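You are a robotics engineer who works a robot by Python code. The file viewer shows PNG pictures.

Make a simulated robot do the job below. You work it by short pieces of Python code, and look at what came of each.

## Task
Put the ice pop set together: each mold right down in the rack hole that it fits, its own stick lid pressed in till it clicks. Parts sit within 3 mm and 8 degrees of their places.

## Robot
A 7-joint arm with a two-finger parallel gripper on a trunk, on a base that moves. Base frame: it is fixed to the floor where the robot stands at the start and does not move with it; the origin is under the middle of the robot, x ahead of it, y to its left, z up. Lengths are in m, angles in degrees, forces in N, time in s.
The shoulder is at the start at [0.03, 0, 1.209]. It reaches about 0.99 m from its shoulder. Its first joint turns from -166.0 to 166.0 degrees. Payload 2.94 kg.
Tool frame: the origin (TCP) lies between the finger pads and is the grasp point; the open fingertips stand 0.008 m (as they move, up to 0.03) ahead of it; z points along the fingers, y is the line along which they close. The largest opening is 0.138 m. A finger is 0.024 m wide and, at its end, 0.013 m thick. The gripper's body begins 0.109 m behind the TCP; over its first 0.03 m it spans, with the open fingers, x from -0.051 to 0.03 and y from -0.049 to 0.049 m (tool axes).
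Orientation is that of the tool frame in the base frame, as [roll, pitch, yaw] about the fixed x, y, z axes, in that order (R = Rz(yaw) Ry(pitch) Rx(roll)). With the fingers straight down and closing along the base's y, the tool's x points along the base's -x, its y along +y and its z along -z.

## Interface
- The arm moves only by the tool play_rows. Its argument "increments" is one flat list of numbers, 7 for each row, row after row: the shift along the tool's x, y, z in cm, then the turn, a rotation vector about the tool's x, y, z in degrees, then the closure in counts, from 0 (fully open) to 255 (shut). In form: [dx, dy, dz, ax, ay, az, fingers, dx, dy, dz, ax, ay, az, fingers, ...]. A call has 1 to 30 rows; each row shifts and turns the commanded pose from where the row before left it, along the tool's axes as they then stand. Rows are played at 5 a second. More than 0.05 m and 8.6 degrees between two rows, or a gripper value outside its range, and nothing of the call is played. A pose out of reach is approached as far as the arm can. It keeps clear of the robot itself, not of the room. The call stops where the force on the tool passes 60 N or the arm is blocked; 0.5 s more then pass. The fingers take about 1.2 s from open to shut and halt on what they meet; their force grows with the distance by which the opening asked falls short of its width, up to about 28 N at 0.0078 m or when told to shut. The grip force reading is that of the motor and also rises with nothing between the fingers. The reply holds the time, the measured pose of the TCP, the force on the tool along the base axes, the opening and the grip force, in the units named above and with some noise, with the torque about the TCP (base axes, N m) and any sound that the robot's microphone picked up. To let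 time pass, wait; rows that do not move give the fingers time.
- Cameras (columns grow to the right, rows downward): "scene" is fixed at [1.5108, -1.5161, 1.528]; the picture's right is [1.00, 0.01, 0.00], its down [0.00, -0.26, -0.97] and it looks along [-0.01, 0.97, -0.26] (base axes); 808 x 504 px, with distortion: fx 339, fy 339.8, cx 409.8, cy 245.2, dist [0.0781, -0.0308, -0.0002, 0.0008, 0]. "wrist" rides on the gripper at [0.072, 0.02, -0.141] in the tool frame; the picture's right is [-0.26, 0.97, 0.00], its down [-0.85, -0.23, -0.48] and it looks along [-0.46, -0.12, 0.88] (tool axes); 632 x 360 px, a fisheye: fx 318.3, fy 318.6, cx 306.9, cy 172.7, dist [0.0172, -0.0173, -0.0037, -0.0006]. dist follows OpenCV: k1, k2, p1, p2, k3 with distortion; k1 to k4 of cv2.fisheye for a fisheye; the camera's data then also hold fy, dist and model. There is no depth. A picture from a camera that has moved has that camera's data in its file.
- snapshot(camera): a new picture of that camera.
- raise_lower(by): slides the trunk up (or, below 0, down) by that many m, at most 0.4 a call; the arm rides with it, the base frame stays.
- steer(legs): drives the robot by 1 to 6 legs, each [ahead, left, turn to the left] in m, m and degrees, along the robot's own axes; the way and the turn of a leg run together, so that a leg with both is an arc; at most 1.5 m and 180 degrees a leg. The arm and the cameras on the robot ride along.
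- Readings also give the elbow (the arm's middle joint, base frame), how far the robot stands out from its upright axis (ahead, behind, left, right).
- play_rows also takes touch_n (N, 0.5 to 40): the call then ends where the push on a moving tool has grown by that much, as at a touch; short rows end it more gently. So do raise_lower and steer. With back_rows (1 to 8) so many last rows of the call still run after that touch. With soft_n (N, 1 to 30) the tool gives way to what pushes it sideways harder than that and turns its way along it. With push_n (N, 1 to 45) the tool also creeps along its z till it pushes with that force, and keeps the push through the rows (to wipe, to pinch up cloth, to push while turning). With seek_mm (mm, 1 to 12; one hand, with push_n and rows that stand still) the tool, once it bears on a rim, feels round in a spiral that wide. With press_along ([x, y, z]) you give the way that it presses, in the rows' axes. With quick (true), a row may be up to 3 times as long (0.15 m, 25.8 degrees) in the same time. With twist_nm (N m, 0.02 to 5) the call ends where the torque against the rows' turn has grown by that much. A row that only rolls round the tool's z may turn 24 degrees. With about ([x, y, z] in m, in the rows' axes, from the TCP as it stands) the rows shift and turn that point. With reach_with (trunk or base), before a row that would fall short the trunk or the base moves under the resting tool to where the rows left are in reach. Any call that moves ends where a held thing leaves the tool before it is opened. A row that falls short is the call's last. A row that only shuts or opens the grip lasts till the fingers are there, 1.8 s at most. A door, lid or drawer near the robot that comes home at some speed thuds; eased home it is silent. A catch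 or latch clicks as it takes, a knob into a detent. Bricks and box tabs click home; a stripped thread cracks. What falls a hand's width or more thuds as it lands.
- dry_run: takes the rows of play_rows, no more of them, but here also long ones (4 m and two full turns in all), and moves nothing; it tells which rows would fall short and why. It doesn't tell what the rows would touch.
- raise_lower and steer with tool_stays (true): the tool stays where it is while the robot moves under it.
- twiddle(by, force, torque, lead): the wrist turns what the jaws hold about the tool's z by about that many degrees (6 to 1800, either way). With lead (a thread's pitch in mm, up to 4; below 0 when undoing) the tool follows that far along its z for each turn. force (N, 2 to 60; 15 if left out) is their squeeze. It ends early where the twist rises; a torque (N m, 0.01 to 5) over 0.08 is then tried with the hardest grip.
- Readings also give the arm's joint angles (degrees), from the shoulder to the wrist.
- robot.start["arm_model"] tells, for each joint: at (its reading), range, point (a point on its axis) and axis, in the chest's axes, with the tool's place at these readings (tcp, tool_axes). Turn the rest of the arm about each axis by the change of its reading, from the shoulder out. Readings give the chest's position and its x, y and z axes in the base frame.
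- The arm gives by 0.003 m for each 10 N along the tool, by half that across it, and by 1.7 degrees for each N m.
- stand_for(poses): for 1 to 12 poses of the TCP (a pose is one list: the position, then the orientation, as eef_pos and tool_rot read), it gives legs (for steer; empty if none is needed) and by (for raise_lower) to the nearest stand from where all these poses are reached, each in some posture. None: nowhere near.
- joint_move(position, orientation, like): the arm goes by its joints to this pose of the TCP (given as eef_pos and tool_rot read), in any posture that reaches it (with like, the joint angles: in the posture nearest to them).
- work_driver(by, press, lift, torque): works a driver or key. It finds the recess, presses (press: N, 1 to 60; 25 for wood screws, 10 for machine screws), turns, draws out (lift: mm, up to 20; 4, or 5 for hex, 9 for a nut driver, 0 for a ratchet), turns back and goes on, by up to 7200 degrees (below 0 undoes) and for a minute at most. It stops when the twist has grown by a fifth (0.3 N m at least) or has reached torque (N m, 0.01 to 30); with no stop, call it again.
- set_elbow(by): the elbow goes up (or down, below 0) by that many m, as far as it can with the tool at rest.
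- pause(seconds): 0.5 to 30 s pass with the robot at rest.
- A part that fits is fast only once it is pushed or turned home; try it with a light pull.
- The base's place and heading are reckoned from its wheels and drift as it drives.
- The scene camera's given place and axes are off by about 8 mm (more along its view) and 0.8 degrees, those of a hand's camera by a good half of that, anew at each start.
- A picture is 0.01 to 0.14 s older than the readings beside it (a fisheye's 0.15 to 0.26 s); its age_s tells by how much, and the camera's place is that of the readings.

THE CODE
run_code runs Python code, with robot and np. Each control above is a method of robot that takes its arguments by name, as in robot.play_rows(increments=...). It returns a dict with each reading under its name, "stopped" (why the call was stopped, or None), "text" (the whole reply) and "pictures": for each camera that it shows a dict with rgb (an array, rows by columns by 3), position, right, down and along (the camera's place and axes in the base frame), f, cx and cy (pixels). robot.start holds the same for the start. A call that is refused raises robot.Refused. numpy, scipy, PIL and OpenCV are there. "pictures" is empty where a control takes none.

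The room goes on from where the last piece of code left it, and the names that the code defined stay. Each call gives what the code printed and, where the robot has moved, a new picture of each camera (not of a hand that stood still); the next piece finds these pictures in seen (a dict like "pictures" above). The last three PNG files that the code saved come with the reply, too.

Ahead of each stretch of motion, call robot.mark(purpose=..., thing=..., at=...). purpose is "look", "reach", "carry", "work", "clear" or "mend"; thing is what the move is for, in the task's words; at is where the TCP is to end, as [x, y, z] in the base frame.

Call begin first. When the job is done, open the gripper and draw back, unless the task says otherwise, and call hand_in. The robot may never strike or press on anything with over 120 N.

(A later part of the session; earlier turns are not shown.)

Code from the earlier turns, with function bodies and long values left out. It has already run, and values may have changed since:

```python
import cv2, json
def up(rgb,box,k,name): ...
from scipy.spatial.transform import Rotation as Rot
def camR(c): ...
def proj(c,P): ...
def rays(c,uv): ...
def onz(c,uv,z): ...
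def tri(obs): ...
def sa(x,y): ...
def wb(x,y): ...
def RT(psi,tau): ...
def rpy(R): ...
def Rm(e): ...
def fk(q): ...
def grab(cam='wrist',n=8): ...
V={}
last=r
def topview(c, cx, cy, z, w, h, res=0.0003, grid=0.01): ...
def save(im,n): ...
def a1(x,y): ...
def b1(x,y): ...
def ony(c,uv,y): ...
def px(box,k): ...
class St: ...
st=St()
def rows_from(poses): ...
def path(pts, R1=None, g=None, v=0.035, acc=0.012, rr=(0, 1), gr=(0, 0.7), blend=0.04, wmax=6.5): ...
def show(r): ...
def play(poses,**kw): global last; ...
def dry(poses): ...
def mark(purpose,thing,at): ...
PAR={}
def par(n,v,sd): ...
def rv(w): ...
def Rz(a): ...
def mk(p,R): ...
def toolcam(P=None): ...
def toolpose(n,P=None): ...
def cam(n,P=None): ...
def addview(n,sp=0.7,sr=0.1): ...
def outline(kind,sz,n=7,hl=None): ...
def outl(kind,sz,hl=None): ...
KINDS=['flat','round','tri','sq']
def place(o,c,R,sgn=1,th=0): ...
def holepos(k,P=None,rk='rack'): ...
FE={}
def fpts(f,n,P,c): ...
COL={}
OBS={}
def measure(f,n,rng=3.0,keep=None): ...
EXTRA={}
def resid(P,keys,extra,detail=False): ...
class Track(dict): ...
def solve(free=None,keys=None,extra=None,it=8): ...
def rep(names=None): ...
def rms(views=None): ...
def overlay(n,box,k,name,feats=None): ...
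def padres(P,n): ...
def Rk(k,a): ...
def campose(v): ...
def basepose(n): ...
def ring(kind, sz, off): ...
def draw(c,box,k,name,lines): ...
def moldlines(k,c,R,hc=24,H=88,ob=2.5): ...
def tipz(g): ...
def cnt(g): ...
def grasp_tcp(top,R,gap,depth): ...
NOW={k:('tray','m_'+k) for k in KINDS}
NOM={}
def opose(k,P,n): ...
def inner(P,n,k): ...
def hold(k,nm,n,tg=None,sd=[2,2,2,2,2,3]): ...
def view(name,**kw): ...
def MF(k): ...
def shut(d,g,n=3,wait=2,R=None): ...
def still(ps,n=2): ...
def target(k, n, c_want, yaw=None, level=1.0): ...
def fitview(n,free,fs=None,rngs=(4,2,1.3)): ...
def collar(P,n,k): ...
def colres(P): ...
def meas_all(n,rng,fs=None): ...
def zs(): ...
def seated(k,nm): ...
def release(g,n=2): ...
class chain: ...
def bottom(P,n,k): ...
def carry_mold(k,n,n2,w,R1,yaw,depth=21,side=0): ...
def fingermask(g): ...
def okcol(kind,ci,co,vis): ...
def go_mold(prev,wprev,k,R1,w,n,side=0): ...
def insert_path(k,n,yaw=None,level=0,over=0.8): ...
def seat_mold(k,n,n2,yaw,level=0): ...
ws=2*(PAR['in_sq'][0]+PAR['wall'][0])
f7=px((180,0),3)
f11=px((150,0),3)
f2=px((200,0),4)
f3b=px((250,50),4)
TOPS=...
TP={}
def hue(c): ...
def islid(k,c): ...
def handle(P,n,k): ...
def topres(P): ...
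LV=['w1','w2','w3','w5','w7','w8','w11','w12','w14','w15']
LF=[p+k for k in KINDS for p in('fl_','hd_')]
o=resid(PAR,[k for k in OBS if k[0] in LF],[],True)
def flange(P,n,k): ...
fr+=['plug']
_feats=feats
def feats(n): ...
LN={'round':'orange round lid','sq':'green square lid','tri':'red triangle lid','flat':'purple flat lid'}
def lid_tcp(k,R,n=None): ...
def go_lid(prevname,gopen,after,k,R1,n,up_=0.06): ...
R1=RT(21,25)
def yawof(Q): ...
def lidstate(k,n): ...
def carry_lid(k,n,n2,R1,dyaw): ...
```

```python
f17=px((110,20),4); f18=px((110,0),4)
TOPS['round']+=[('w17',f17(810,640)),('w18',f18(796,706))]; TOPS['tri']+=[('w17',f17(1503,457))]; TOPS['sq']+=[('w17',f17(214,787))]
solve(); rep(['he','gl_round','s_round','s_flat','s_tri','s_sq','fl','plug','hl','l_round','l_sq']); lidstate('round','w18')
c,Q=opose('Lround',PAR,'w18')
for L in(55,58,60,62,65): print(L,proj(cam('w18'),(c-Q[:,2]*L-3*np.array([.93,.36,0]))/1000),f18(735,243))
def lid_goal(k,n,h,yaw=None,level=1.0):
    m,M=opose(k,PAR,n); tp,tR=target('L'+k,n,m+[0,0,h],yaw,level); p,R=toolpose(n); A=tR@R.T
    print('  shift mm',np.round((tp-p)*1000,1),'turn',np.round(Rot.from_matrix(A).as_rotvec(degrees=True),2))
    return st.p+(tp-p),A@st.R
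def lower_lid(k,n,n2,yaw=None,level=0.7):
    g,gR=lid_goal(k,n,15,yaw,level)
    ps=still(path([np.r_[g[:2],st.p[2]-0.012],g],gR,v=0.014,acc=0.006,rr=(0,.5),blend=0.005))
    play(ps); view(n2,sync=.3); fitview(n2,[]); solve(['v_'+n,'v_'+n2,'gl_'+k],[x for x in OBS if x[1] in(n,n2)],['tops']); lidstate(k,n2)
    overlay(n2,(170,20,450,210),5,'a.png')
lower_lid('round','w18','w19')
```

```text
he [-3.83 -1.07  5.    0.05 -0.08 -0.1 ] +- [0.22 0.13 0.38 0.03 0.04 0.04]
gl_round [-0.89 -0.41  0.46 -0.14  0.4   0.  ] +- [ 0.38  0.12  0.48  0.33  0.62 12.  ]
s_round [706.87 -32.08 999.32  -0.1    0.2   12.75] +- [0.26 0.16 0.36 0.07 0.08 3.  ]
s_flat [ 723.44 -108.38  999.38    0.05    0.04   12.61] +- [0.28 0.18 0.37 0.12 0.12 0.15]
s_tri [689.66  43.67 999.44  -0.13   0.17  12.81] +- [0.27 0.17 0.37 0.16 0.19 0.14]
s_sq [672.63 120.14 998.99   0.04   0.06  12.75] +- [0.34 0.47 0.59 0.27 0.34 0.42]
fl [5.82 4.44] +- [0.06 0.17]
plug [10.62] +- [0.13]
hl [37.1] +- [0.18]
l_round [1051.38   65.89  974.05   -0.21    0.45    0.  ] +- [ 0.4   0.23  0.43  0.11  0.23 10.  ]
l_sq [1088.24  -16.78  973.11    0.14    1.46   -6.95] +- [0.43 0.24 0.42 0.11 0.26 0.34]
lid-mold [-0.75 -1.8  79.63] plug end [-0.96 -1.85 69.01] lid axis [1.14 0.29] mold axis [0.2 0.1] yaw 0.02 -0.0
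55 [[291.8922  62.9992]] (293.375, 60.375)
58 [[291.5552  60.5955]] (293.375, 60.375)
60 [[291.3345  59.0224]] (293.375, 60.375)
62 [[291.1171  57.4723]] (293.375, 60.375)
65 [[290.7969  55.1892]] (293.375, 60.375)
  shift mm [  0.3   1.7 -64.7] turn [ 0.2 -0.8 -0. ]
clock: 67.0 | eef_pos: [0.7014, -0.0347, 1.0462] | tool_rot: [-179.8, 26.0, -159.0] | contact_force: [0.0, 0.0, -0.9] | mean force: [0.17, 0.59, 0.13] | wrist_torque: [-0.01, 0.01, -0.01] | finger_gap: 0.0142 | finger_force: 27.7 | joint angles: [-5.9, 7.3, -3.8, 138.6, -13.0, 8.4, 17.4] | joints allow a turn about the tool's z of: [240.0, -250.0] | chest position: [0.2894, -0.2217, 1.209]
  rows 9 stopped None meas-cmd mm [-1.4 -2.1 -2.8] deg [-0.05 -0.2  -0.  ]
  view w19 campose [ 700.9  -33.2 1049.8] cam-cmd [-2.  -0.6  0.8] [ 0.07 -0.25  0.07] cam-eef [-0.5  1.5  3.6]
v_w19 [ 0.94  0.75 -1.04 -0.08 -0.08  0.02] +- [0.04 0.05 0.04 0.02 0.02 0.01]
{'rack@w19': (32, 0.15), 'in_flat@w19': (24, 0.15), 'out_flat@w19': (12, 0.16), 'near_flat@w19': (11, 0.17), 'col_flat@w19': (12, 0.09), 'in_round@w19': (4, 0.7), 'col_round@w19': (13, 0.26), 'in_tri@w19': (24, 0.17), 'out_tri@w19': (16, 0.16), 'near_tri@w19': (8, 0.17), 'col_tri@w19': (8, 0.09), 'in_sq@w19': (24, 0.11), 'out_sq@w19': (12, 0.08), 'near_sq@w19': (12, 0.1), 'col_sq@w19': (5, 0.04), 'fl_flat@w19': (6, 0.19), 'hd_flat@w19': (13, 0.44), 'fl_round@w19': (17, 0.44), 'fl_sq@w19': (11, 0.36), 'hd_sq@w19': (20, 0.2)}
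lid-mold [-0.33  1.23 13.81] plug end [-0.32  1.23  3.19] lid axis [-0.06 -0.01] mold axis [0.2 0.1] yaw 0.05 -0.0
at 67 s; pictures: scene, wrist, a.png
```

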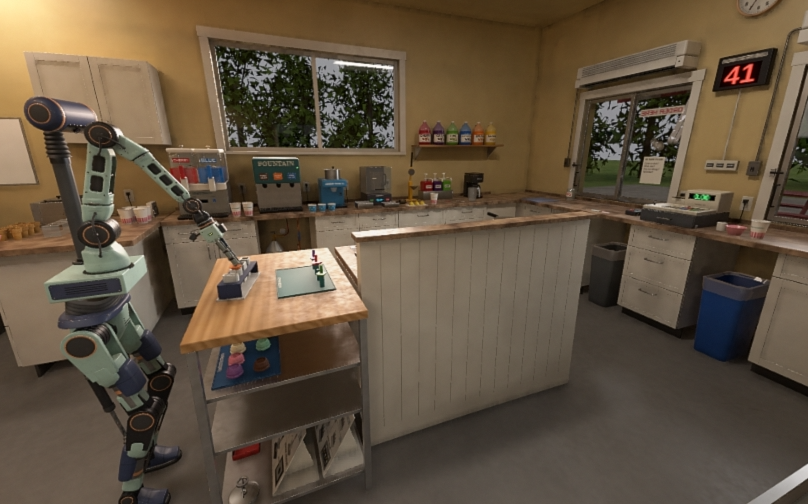

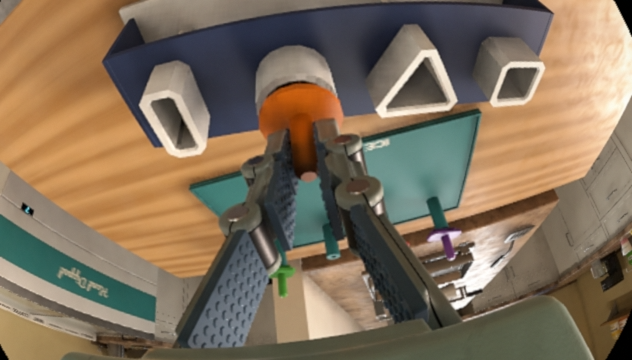

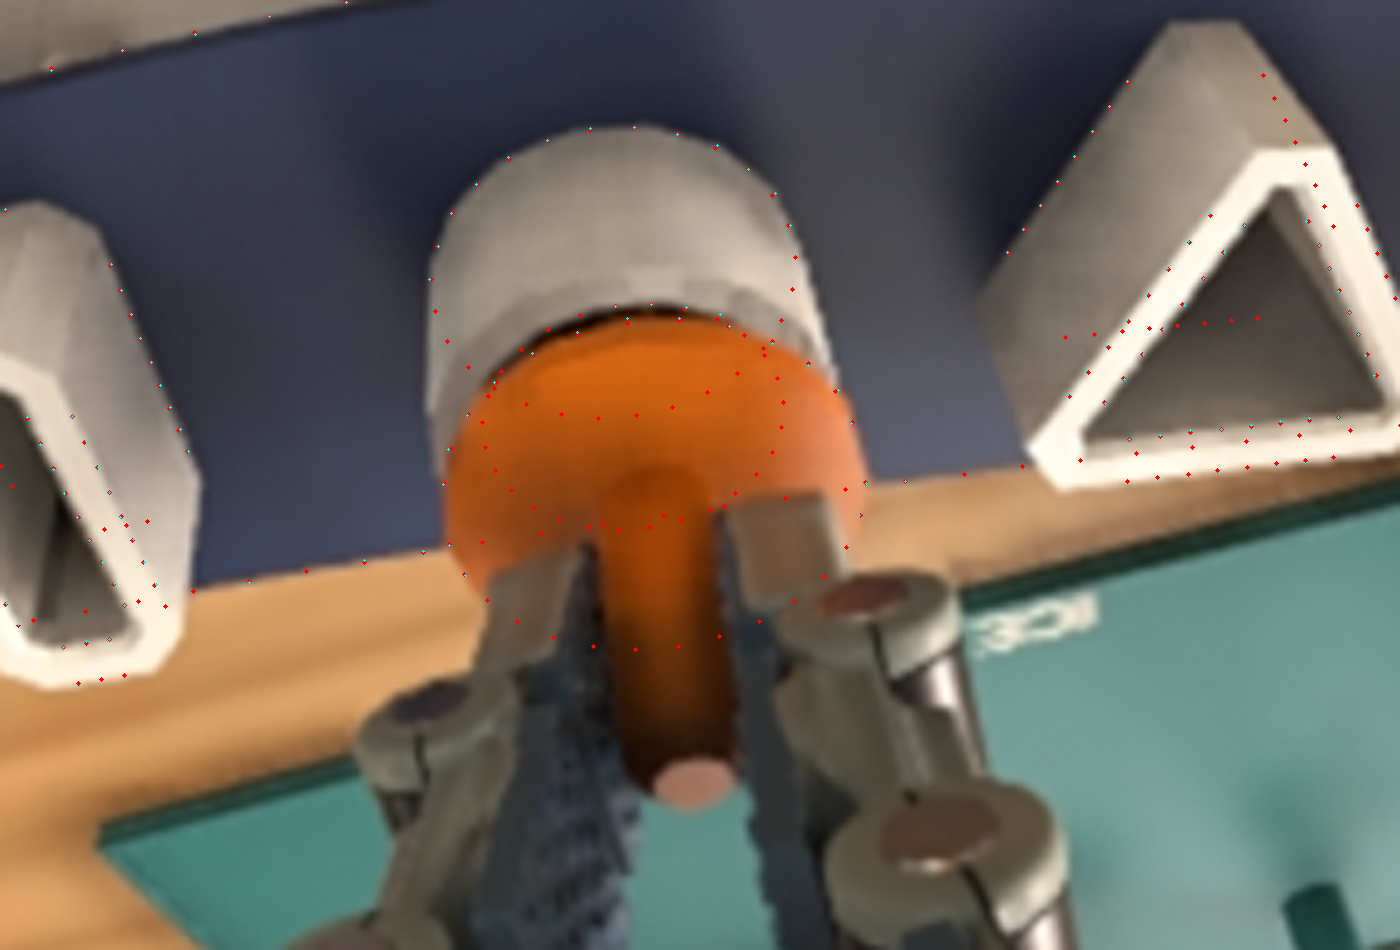

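```python
def press_path(k,n,over,yaw=None,level=0):
    g,gR=lid_goal(k,n,4.0,yaw,level); fw=np.r_[st.R[:2,2],0]; fw/=np.linalg.norm(fw)
    z0=st.p[2]; m=int(np.ceil((z0-g[2]+over/1000)/0.002)); zz=np.r_[z0-0.0005,np.linspace(z0,g[2]-over/1000,m+1)[1:]]
    return [(np.r_[g[:2],z]+fw*0.2*max(0,g[2]-z),gR,st.g) for z in zz]
ps=still(press_path('round','w19',4.0))
mark('work',LN['round'],ps[-1][0]); r=play(ps,touch_n=30); print({k:v for k,v in r.items() if 'sound' in k or 'heard' in k})
view('w20',sync=0); fitview('w20',[]); lidstate('round','w20'); overlay('w20',(170,20,450,210),5,'a.png')
```

```text
shift mm [ 0.3 -1.2 -9.8] turn [0. 0. 0.]
clock: 69.2 | eef_pos: [0.703, -0.034, 1.0384] | tool_rot: [-180.0, 26.5, -159.0] | contact_force: [-4.1, 0.4, 12.1] | mean force: [-4.62, 0.8, 12.43] | wrist_torque: [0.09, -0.01, -0.02] | finger_gap: 0.0142 | finger_force: 28.1 | joint angles: [-6.3, 8.8, -4.5, 139.0, -13.5, 6.0, 17.8] | joints allow a turn about the tool's z of: [240.0, -250.0] | chest position: [0.2881, -0.2226, 1.2076] | heard: snap
  rows 10 stopped None meas-cmd mm [-0.3 -0.3  3. ] deg [ 0.28 -0.52  0.06]
{'heard': 'snap'}
  view w20 campose [ 703.1  -34.3 1040.6] cam-cmd [-0.2 -0.5  5.2] [ 0.26 -0.5   0.01] cam-eef [ 0.1 -0.3  2.2]
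v_w20 [-1.34  0.17 -0.61  0.02 -0.14 -0.03] +- [0.04 0.04 0.03 0.02 0.02 0.01]
{'rack@w20': (43, 0.15), 'in_flat@w20': (24, 0.18), 'out_flat@w20': (12, 0.22), 'near_flat@w20': (11, 0.17), 'col_flat@w20': (12, 0.13), 'col_round@w20': (13, 0.44), 'in_tri@w20': (24, 0.2), 'out_tri@w20': (16, 0.16), 'near_tri@w20': (8, 0.16), 'col_tri@w20': (8, 0.07), 'in_sq@w20': (24, 0.09), 'out_sq@w20': (12, 0.08), 'near_sq@w20': (12, 0.1), 'col_sq@w20': (5, 0.09), 'fl_flat@w20': (6, 0.54), 'hd_flat@w20': (17, 0.65), 'fl_round@w20': (16, 0.44), 'fl_sq@w20': (11, 0.41), 'hd_sq@w20': (20, 0.28)}
lid-mold [-0.13 -0.21  5.08] plug end [-0.04 -0.15 -5.54] lid axis [-0.44 -0.32] mold axis [0.2 0.1] yaw -0.04 -0.0
at 69 s; pictures: scene, wrist, a.png
```

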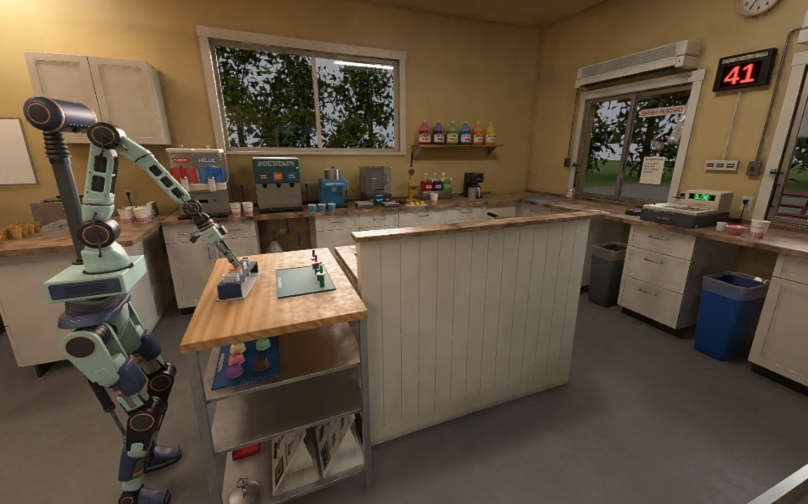

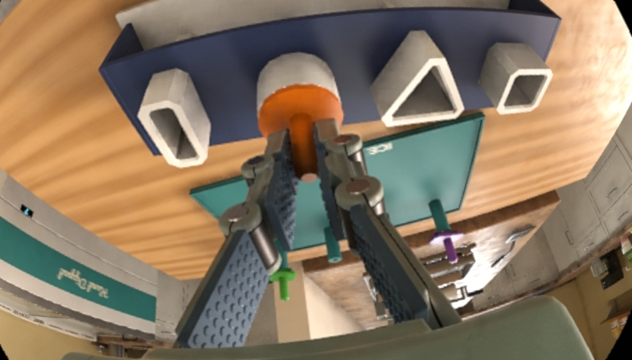

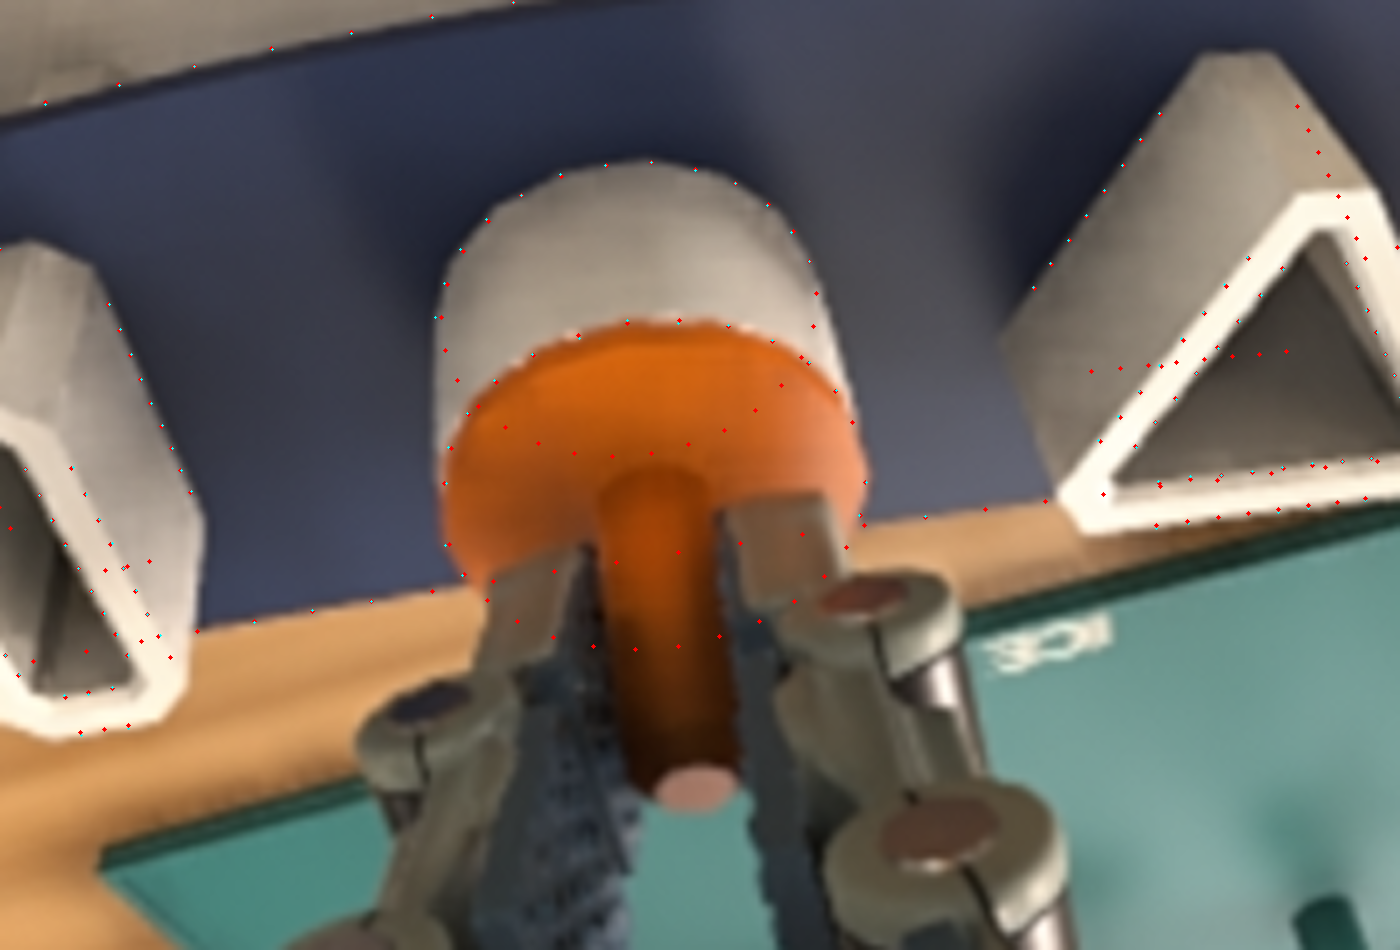

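```python
def pull_test(k,n,n2,unload):
    global rest
    fw=np.r_[st.R[:2,2],0]; fw/=np.linalg.norm(fw)
    rest=st.p+[0,0,unload/1000]-fw*0.2*unload/1000
    play(still([(rest,st.R.copy(),st.g),(rest+[0,0,0.0035],st.R.copy(),st.g)],1)); 
    old=NOW[k]; par('p_'+k+n2,PAR[old[1]]+[0,0,1.5,0,0,0],[.3,.3,5,.5,.5,2]); NOW[k]=('free','p_'+k+n2)
    view(n2,sync=0); NOW[k]=old; fitview(n2,['p_'+k+n2]); lidstate(k,n2)
    print('lid rose',np.round(opose('L'+k,PAR,n2)[0]-opose('L'+k,PAR,n)[0],2),'mold rose',np.round(opose(k,PAR,n2)[0]-opose(k,PAR,n)[0],2))
    save(np.hstack([cv2.resize(np.ascontiguousarray(V[x]['rgb'][20:200,225:385]),None,fx=5,fy=5,interpolation=cv2.INTER_CUBIC) for x in(n,n2)]),'a.png')
pull_test('round','w20','w21',4.5)
```

```text
clock: 69.9 | eef_pos: [0.7027, -0.0349, 1.0397] | tool_rot: [-179.9, 26.0, -159.1] | contact_force: [-1.4, 0.6, -0.4] | wrist_torque: [0.06, 0.05, 0.0] | finger_gap: 0.0142 | finger_force: 28.2 | joint angles: [-5.7, 8.5, -3.8, 138.5, -12.9, 7.3, 17.2] | joints allow a turn about the tool's z of: [240.0, -250.0] | chest position: [0.2893, -0.221, 1.2087]
  rows 3 stopped None meas-cmd mm [ 0.2 -0.8 -3.7] deg [ 0.01 -0.09 -0.08]
  view w21 campose [ 703.1  -34.5 1041.7] cam-cmd [ 0.7 -0.5 -1.7] [ 0.03 -0.06 -0.07] cam-eef [0.4 0.4 2. ]
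v_w21 [-0.78  0.69 -1.51  0.02 -0.2   0.03] +- [0.04 0.05 0.03 0.02 0.03 0.01]
p_roundw21 [ 706.84  -32.31 1000.2    -0.36    0.22   12.75] +- [0.27 0.18 0.48 0.39 0.44 2.  ]
{'rack@w21': (44, 0.18), 'in_flat@w21': (24, 0.18), 'out_flat@w21': (12, 0.15), 'near_flat@w21': (11, 0.23), 'col_flat@w21': (12, 0.13), 'col_round@w21': (13, 0.17), 'in_tri@w21': (24, 0.2), 'out_tri@w21': (16, 0.16), 'near_tri@w21': (8, 0.13), 'col_tri@w21': (8, 0.1), 'in_sq@w21': (24, 0.1), 'out_sq@w21': (12, 0.09), 'near_sq@w21': (12, 0.07), 'col_sq@w21': (5, 0.05), 'fl_flat@w21': (4, 0.24), 'hd_flat@w21': (15, 0.61), 'fl_round@w21': (16, 0.43), 'fl_sq@w21': (11, 0.5), 'hd_sq@w21': (20, 0.29)}
lid-mold [0.24 0.17 4.4 ] plug end [ 0.25  0.19 -6.22] lid axis [-0.06 -0.1 ] mold axis [0.22 0.36] yaw -0.06 -0.0
lid rose [0.33 0.15 0.2 ] mold rose [-0.03 -0.23  0.88]
at 70 s; pictures: scene, wrist, a.png
```

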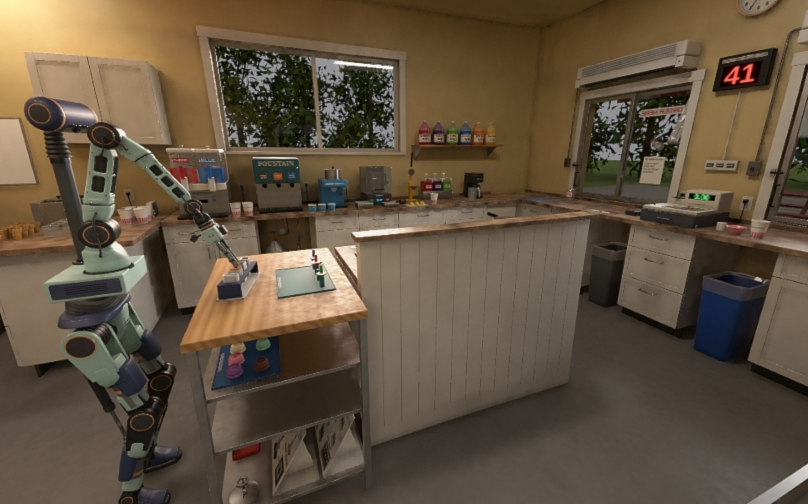

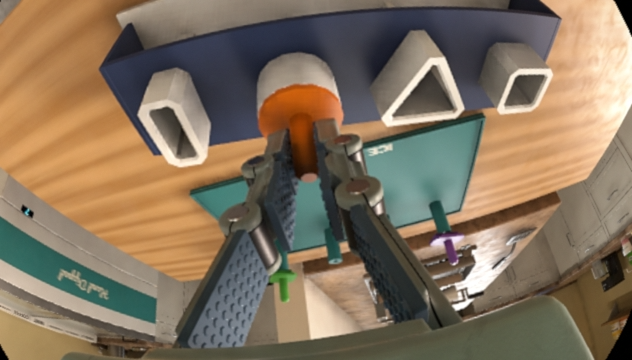

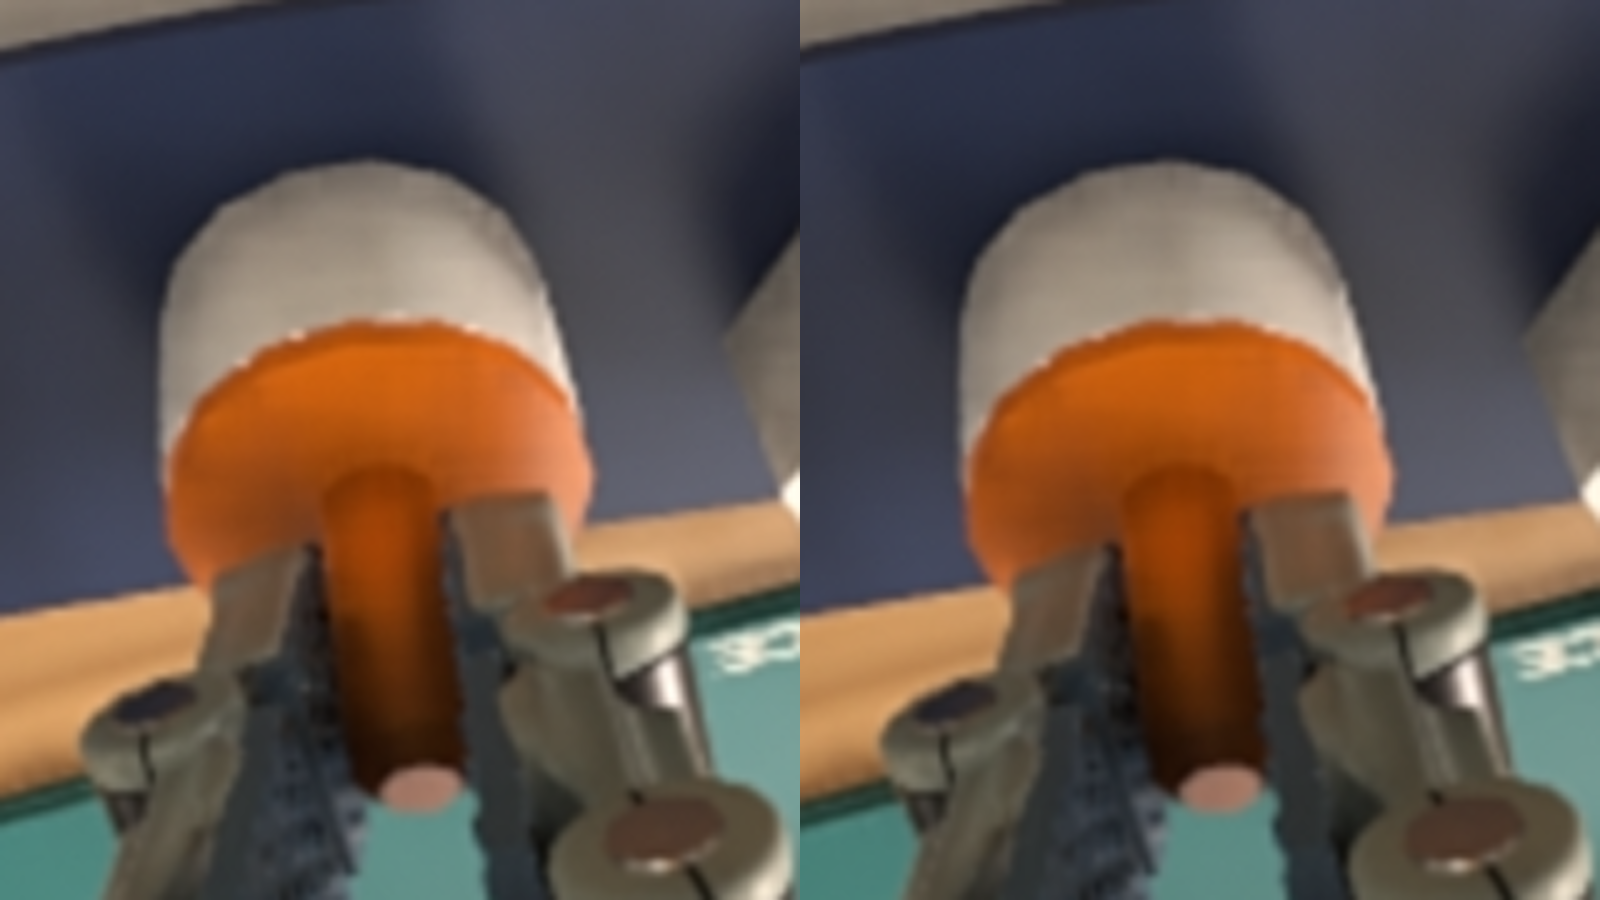

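```python
def pull_view(k,n,n2):
    old=NOW[k]; par('p_'+k+n2,PAR[old[1]]+[0,0,2.5,0,0,0],[1.,1.,5,.5,.5,2]); NOW[k]=('free','p_'+k+n2)
    view(n2,sync=0); NOW[k]=old; fitview(n2,['p_'+k+n2]); lidstate(k,n2)
    print('lid rose',np.round(opose('L'+k,PAR,n2)[0]-opose('L'+k,PAR,n)[0],2),'mold rose',np.round(opose(k,PAR,n2)[0]-opose(k,PAR,n)[0],2))
    save(np.hstack([cv2.resize(np.ascontiguousarray(V[x]['rgb'][20:200,225:385]),None,fx=5,fy=5,interpolation=cv2.INTER_CUBIC) for x in(n,n2)]),'a.png')
play(still([(st.p+[0,0,0.002],st.R.copy(),st.g)],2)); pull_view('round','w20','w22')
```

```text
clock: 70.6 | eef_pos: [0.7024, -0.0354, 1.0441] | tool_rot: [-179.9, 26.1, -159.1] | contact_force: [-0.1, 0.7, -0.4] | mean force: [-0.46, 0.72, -0.17] | wrist_torque: [-0.03, -0.02, -0.03] | finger_gap: 0.0142 | finger_force: 27.3 | joint angles: [-5.3, 7.9, -3.5, 138.6, -12.6, 7.7, 16.9] | joints allow a turn about the tool's z of: [240.0, -250.0] | chest position: [0.2894, -0.2209, 1.2089]
  rows 3 stopped None meas-cmd mm [-0.1 -1.3 -1.3] deg [ 0.05 -0.18 -0.08]
  view w22 campose [ 703.8  -34.2 1045.4] cam-cmd [ 1.3 -0.1 -0. ] [ 0.11 -0.15 -0.01] cam-eef [1.4 1.2 1.3]
v_w22 [-1.19  0.06 -0.42 -0.02 -0.11 -0.02] +- [0.05 0.05 0.04 0.02 0.03 0.01]
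p_roundw22 [ 706.96  -32.42 1004.24   -0.37    0.1    12.75] +- [0.67 0.26 1.1  0.47 0.48 2.  ]
{'rack@w22': (38, 0.19), 'in_flat@w22': (24, 0.22), 'out_flat@w22': (12, 0.17), 'near_flat@w22': (11, 0.23), 'col_flat@w22': (12, 0.12), 'col_round@w22': (10, 0.3), 'in_tri@w22': (24, 0.18), 'out_tri@w22': (16, 0.16), 'near_tri@w22': (8, 0.17), 'col_tri@w22': (8, 0.11), 'in_sq@w22': (24, 0.07), 'out_sq@w22': (12, 0.07), 'near_sq@w22': (12, 0.11), 'col_sq@w22': (4, 0.05), 'fl_flat@w22': (3, 0.44), 'hd_flat@w22': (19, 0.62), 'fl_round@w22': (17, 0.45), 'fl_sq@w22': (11, 0.45), 'hd_sq@w22': (19, 0.27)}
lid-mold [0.34 0.02 5.1 ] plug end [ 0.35  0.05 -5.52] lid axis [-0.07 -0.14] mold axis [0.1  0.37] yaw -0.05 -0.0
lid rose [ 0.56 -0.1   4.93] mold rose [ 0.09 -0.34  4.92]
at 71 s; pictures: scene, wrist, a.png
```

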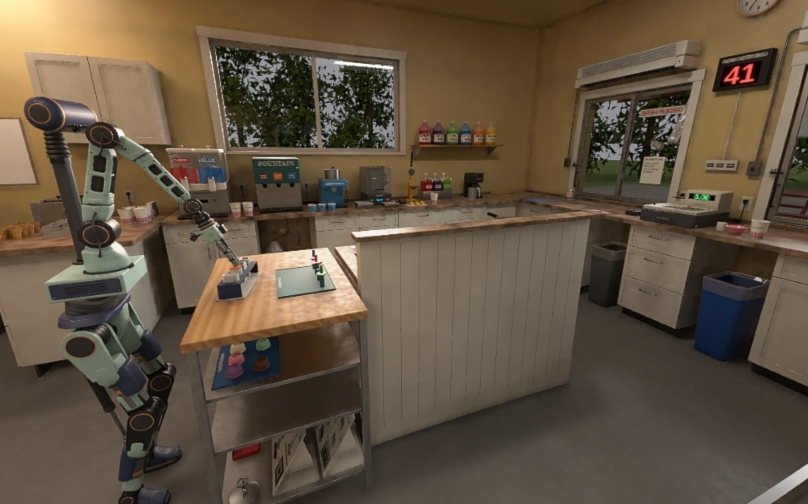

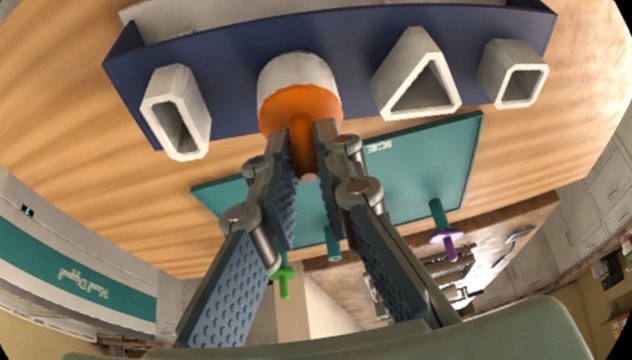

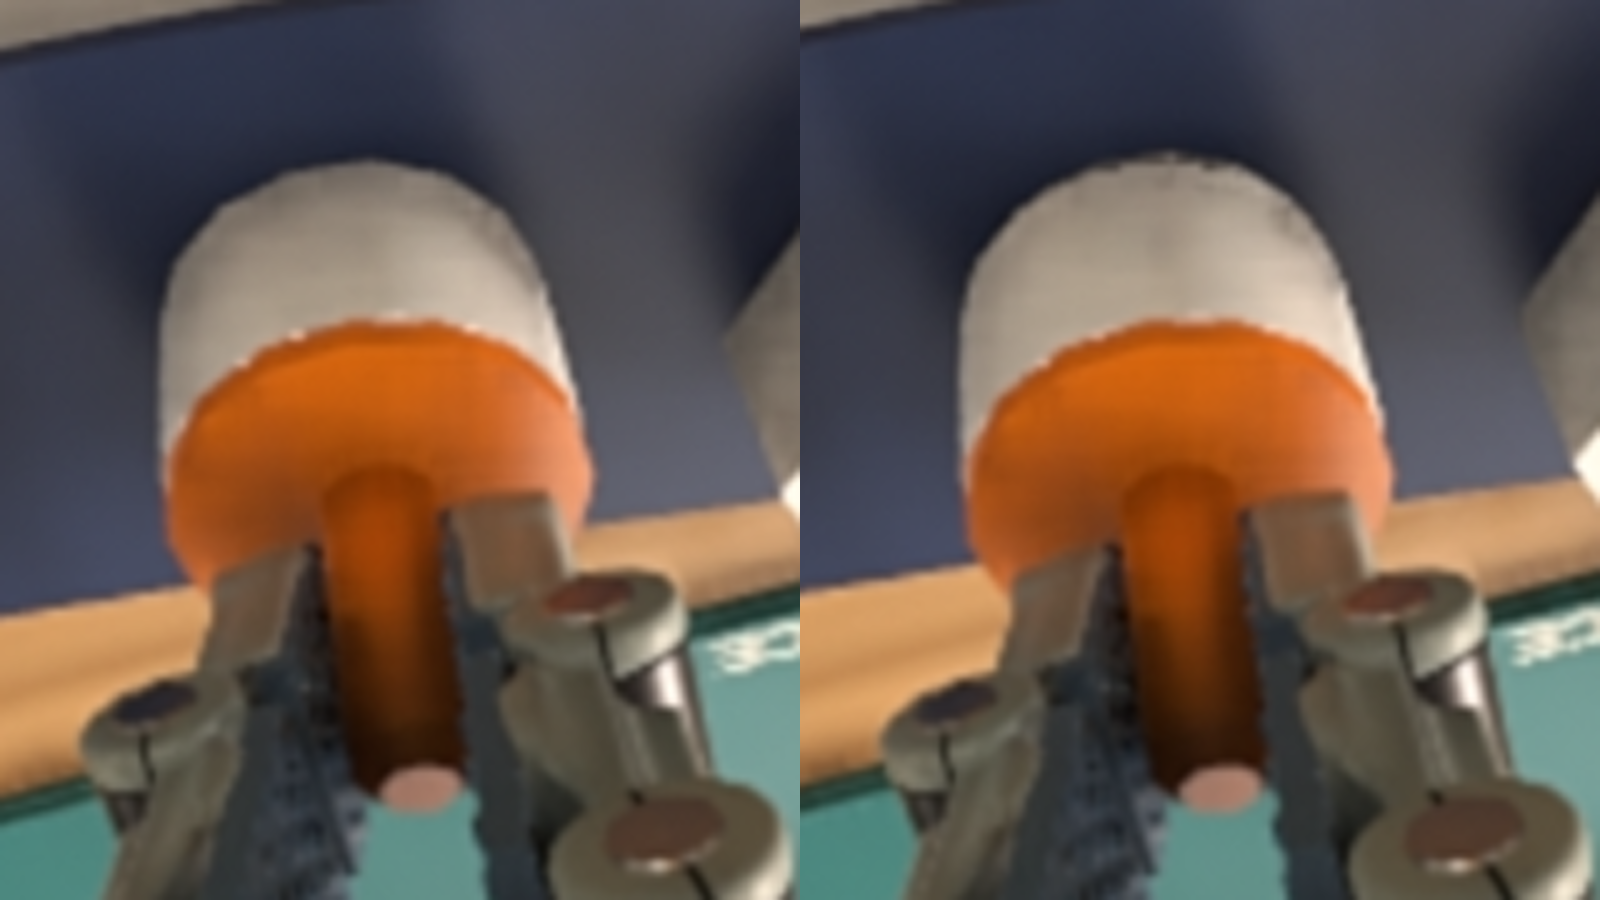

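```python
def setback(dz):
    play(still([(st.p-[0,0,dz*.7/1000],st.R.copy(),st.g),(st.p-[0,0,dz/1000],st.R.copy(),st.g)],1))
def lid_on(k):
    m=PAR[NOW[k][1]]; par('e_'+k,m,[.7,.7,1,.5,.5,2]); NOW[k]=('free','e_'+k); par('el_'+k,m+[0,0,4.6,0,0,0],[1,1,1.5,1,1,3]); NOW['L'+k]=('free','el_'+k)
setback(5.6)
R1=RT(12,25)
go_lid(LN['round'],34,lambda: lid_on('round'),'sq',R1,'w23')
```

```text
clock: 71.3 | eef_pos: [0.7022, -0.0347, 1.0384] | tool_rot: [180.0, 26.2, -159.1] | contact_force: [-0.6, 1.2, -0.2] | wrist_torque: [0.07, -0.02, 0.07] | finger_gap: 0.0142 | finger_force: 27.8 | joint angles: [-5.9, 8.7, -4.1, 138.8, -13.2, 6.6, 17.4] | joints allow a turn about the tool's z of: [240.0, -250.0] | chest position: [0.2892, -0.2209, 1.2089]
  rows 3 stopped None meas-cmd mm [-0.3 -0.6 -1.4] deg [ 0.17 -0.24 -0.04]
dry: 20 every row is in reach
clock: 72.1 | eef_pos: [0.7022, -0.0348, 1.0384] | tool_rot: [179.9, 26.2, -159.1] | contact_force: [0.3, 0.6, -0.2] | mean force: [-0.23, 0.24, 0.01] | wrist_torque: [0.02, 0.01, -0.02] | finger_gap: 0.0336 | finger_force: 0.1 | joint angles: [-5.9, 8.6, -4.1, 138.9, -13.2, 6.6, 17.4] | joints allow a turn about the tool's z of: [240.0, -250.0] | chest position: [0.2893, -0.221, 1.2089]
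  rows 1 stopped None meas-cmd mm [-0.3 -0.7 -1.4] deg [ 0.25 -0.21  0.01]
clock: 76.0 | eef_pos: [1.0853, -0.018, 1.0069] | tool_rot: [-179.8, 25.0, -167.8] | contact_force: [0.1, -0.3, -0.6] | mean force: [-0.09, -0.02, -0.02] | wrist_torque: [0.03, 0.02, 0.0] | finger_gap: 0.0336 | finger_force: 0.3 | joint angles: [8.4, 63.4, -2.2, 46.4, 1.0, 45.2, 2.1] | joints allow a turn about the tool's z of: [190.0, -190.0] | chest position: [0.2892, -0.221, 1.2089]
  rows 19 stopped None meas-cmd mm [ 1.9 -0.  -2.1] deg [-0.18 -0.04  0.12]
  view w23 campose [1085.5  -18.1 1008.6] cam-cmd [ 2.  -0.1 -0.4] [-0.08  0.07  0.08] cam-eef [ 0.2 -0.1  1.7]
v_w23 [ 1.21  0.91 -0.44 -0.03 -0.06  0.18] +- [0.14 0.05 0.17 0.06 0.09 0.06]
{'fl_tri@w23': (12, 0.3), 'hd_tri@w23': (15, 0.17), 'fl_sq@w23': (15, 0.54), 'hd_sq@w23': (11, 0.24)}
v_w23 [ 1.16  0.84 -0.56  0.   -0.04  0.16] +- [0.15 0.05 0.17 0.07 0.09 0.06]
fl [5.84 4.42] +- [0.04 0.07]
hr [7.1] +- [0.03]
hl [37.15] +- [0.14]
b_lid [0.14] +- [0.03]
b_hd [-0.38] +- [0.03]
l_flat [980.63 231.05 973.86  -0.26   0.24  87.41] +- [0.08 0.09 0.1  0.18 0.2  0.32]
l_round [1051.41   65.89  974.04   -0.22    0.55    0.  ] +- [ 0.11  0.04  0.11  0.1   0.18 10.  ]
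l_tri [1016.32  148.36  973.62   -0.15   -0.07   63.16] +- [0.08 0.05 0.09 0.11 0.16 0.17]
l_sq [1088.42  -16.86  972.87    0.08    0.79   -6.7 ] +- [0.11 0.03 0.09 0.08 0.2  0.27]
plug [10.64] +- [0.09]
[-0.0033 -0.0008  0.0007] [ 0.0747 -0.0311 -0.2445]
at 76 s; pictures: scene, wrist, a.png
```

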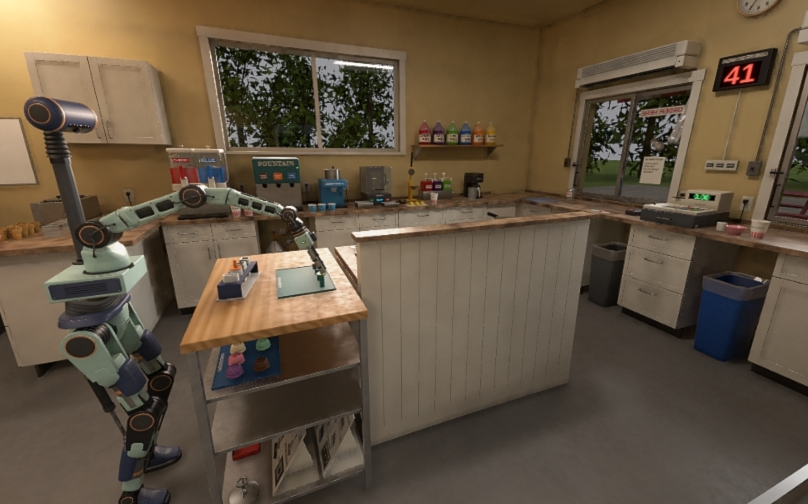

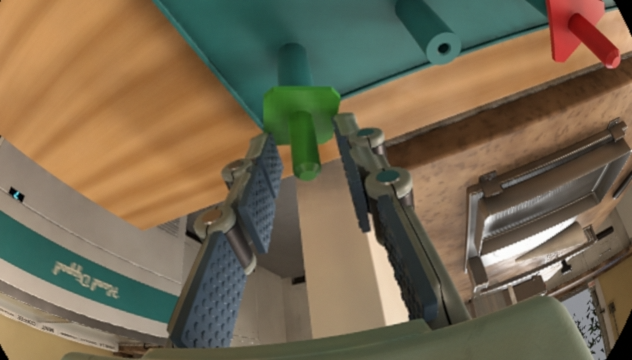

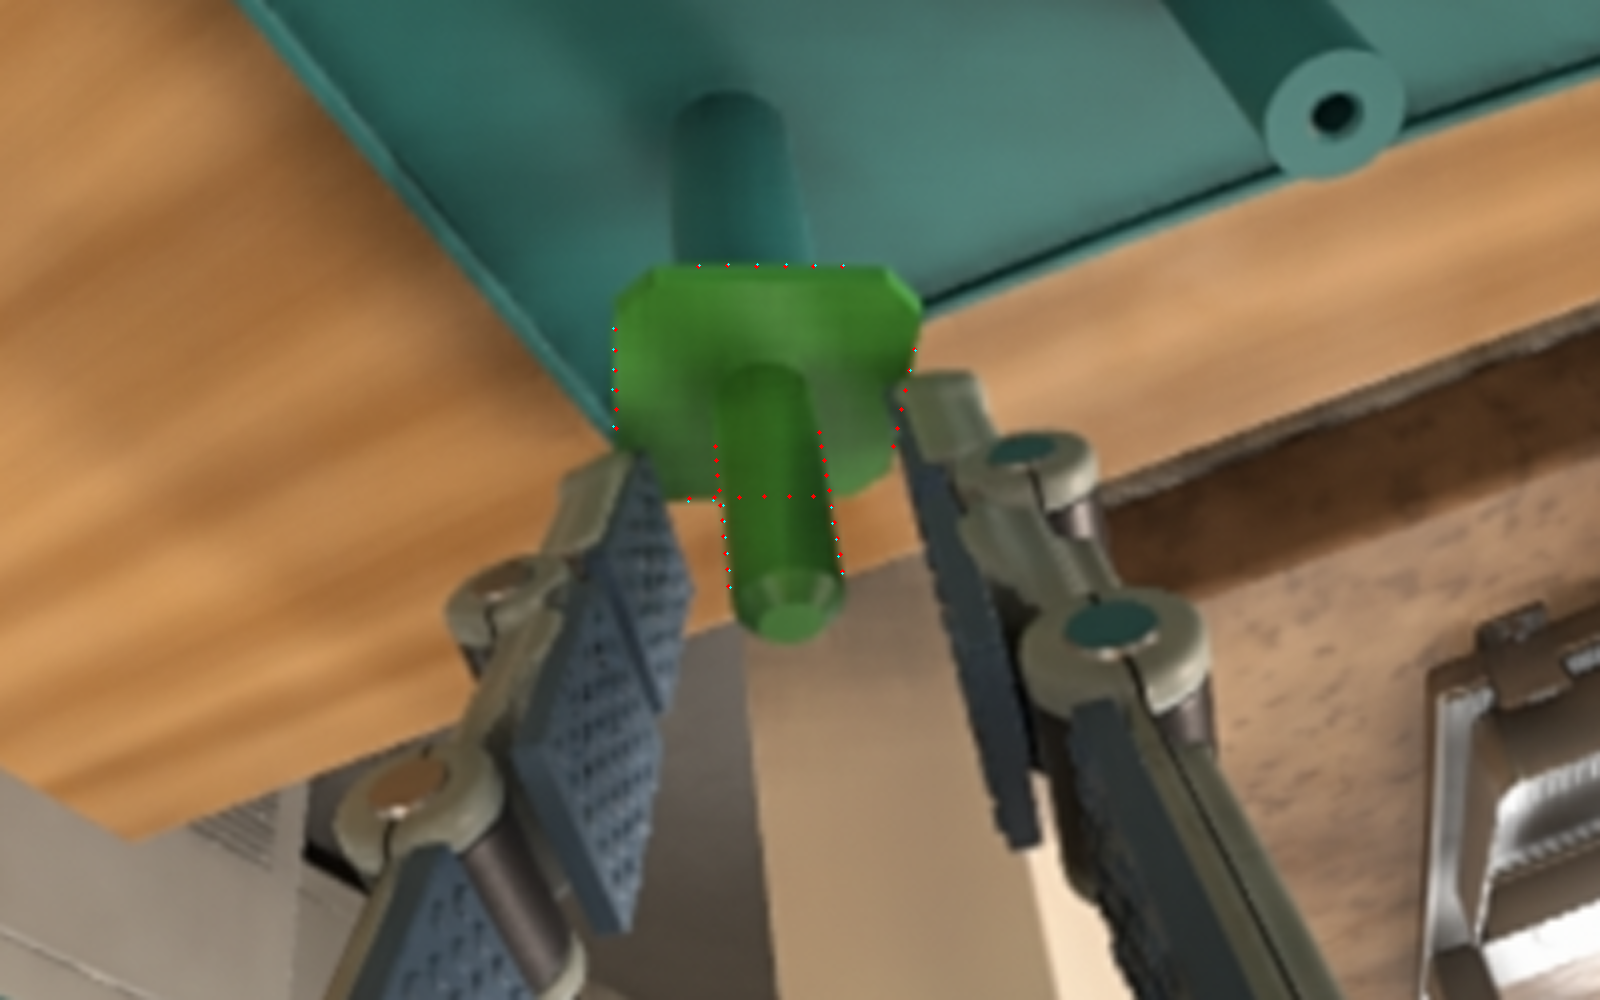

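```python
TOPS['sq']+=[('w23',f17(789,622))]
EXTRA['lidz']=lambda P: np.concatenate([np.r_[(P['l_'+k][2]-P['l_round'][2])/.15,P['l_'+k][3:5]/.25] for k in KINDS]*1)
solve(['v_w23','v_w17']+fr,[x for x in OBS if x[0] in LF],['tops','lidz']); rep(['v_w23']+fr)
print(lid_tcp('sq',R1,'w23')-toolpose('w23')[0])
carry_lid('sq','w23','w24',R1,PAR['s_sq'][5]-PAR['l_sq'][5])
```

```text
v_w23 [ 1.1   0.84 -0.62  0.02 -0.04  0.14] +- [0.16 0.05 0.17 0.06 0.09 0.06]
fl [5.86 4.39] +- [0.04 0.07]
hr [7.09] +- [0.03]
hl [37.32] +- [0.13]
b_lid [0.12] +- [0.03]
b_hd [-0.37] +- [0.03]
l_flat [980.69 231.1  973.77  -0.09   0.04  87.53] +- [0.09 0.09 0.1  0.14 0.15 0.31]
l_round [1051.63   65.92  973.79   -0.12    0.18    0.  ] +- [ 0.1   0.04  0.09  0.09  0.15 10.  ]
l_tri [1016.29  148.34  973.63   -0.08   -0.08   63.17] +- [0.07 0.05 0.08 0.09 0.13 0.17]
l_sq [1088.29  -16.88  972.93    0.08    0.54   -6.72] +- [0.13 0.03 0.1  0.08 0.18 0.27]
plug [10.59] +- [0.09]
[-0.0034 -0.0009  0.0008]
clock: 77.1 | eef_pos: [1.0818, -0.0187, 1.0072] | tool_rot: [-179.8, 25.2, -167.9] | contact_force: [-0.4, -0.3, -0.3] | mean force: [-0.53, 0.12, 0.01] | wrist_torque: [-0.02, 0.05, 0.02] | finger_gap: 0.014 | finger_force: 27.7 | joint angles: [8.4, 62.2, -2.2, 48.7, 1.0, 44.1, 2.1] | joints allow a turn about the tool's z of: [190.0, -190.0] | chest position: [0.2894, -0.221, 1.2089]
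  rows 3 stopped None meas-cmd mm [ 0.8  0.2 -2.4] deg [-0.1  -0.27 -0.03]
dry: 22 every row is in reach
clock: 81.6 | eef_pos: [0.6676, 0.1164, 1.1093] | tool_rot: [-180.0, 25.1, -148.3] | contact_force: [-0.5, -0.6, -0.7] | mean force: [-0.31, 0.0, -0.52] | wrist_torque: [0.05, 0.02, 0.0] | finger_gap: 0.014 | finger_force: 27.6 | joint angles: [-20.1, 7.6, 2.7, 123.6, -15.4, 25.3, 27.4] | joints allow a turn about the tool's z of: [210.0, -210.0] | chest position: [0.2893, -0.221, 1.2089]
  rows 22 stopped None meas-cmd mm [-0.5 -0.9 -3.5] deg [ 0.1  -0.1   0.19]
  view w24 campose [ 667.3  117.2 1111.5] cam-cmd [-0.9 -0.1 -1.3] [0.18 0.   0.09] cam-eef [-0.3  0.8  2.2]
v_w24 [-0.52  0.24  0.06 -0.07  0.04  0.06] +- [0.08 0.07 0.09 0.02 0.03 0.02]
gl_sq [ 0.45 -0.24  0.57  0.23  0.1   0.67] +- [0.42 0.09 0.53 0.82 0.98 0.65]
{'rack@w24': (38, 0.23), 'in_flat@w24': (24, 0.11), 'out_flat@w24': (12, 0.17), 'near_flat@w24': (11, 0.25), 'col_flat@w24': (12, 0.09), 'col_round@w24': (13, 0.3), 'in_tri@w24': (24, 0.25), 'out_tri@w24': (16, 0.13), 'near_tri@w24': (8, 0.12), 'col_tri@w24': (8, 0.19), 'in_sq@w24': (22, 0.41), 'out_sq@w24': (10, 0.2), 'near_sq@w24': (6, 0.22), 'col_sq@w24': (12, 0.38), 'fl_flat@w24': (10, 0.28), 'hd_flat@w24': (16, 0.51), 'fl_round@w24': (24, 0.28), 'hd_round@w24': (8, 0.6), 'fl_sq@w24': (11, 0.15)}
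lid-mold [-0.92  0.14 77.3 ] plug end [-1.06  0.17 66.71] lid axis [ 0.77 -0.19] mold axis [ 0.06 -0.04] yaw 13.39 12.75
at 82 s; pictures: scene, wrist, a.png
```

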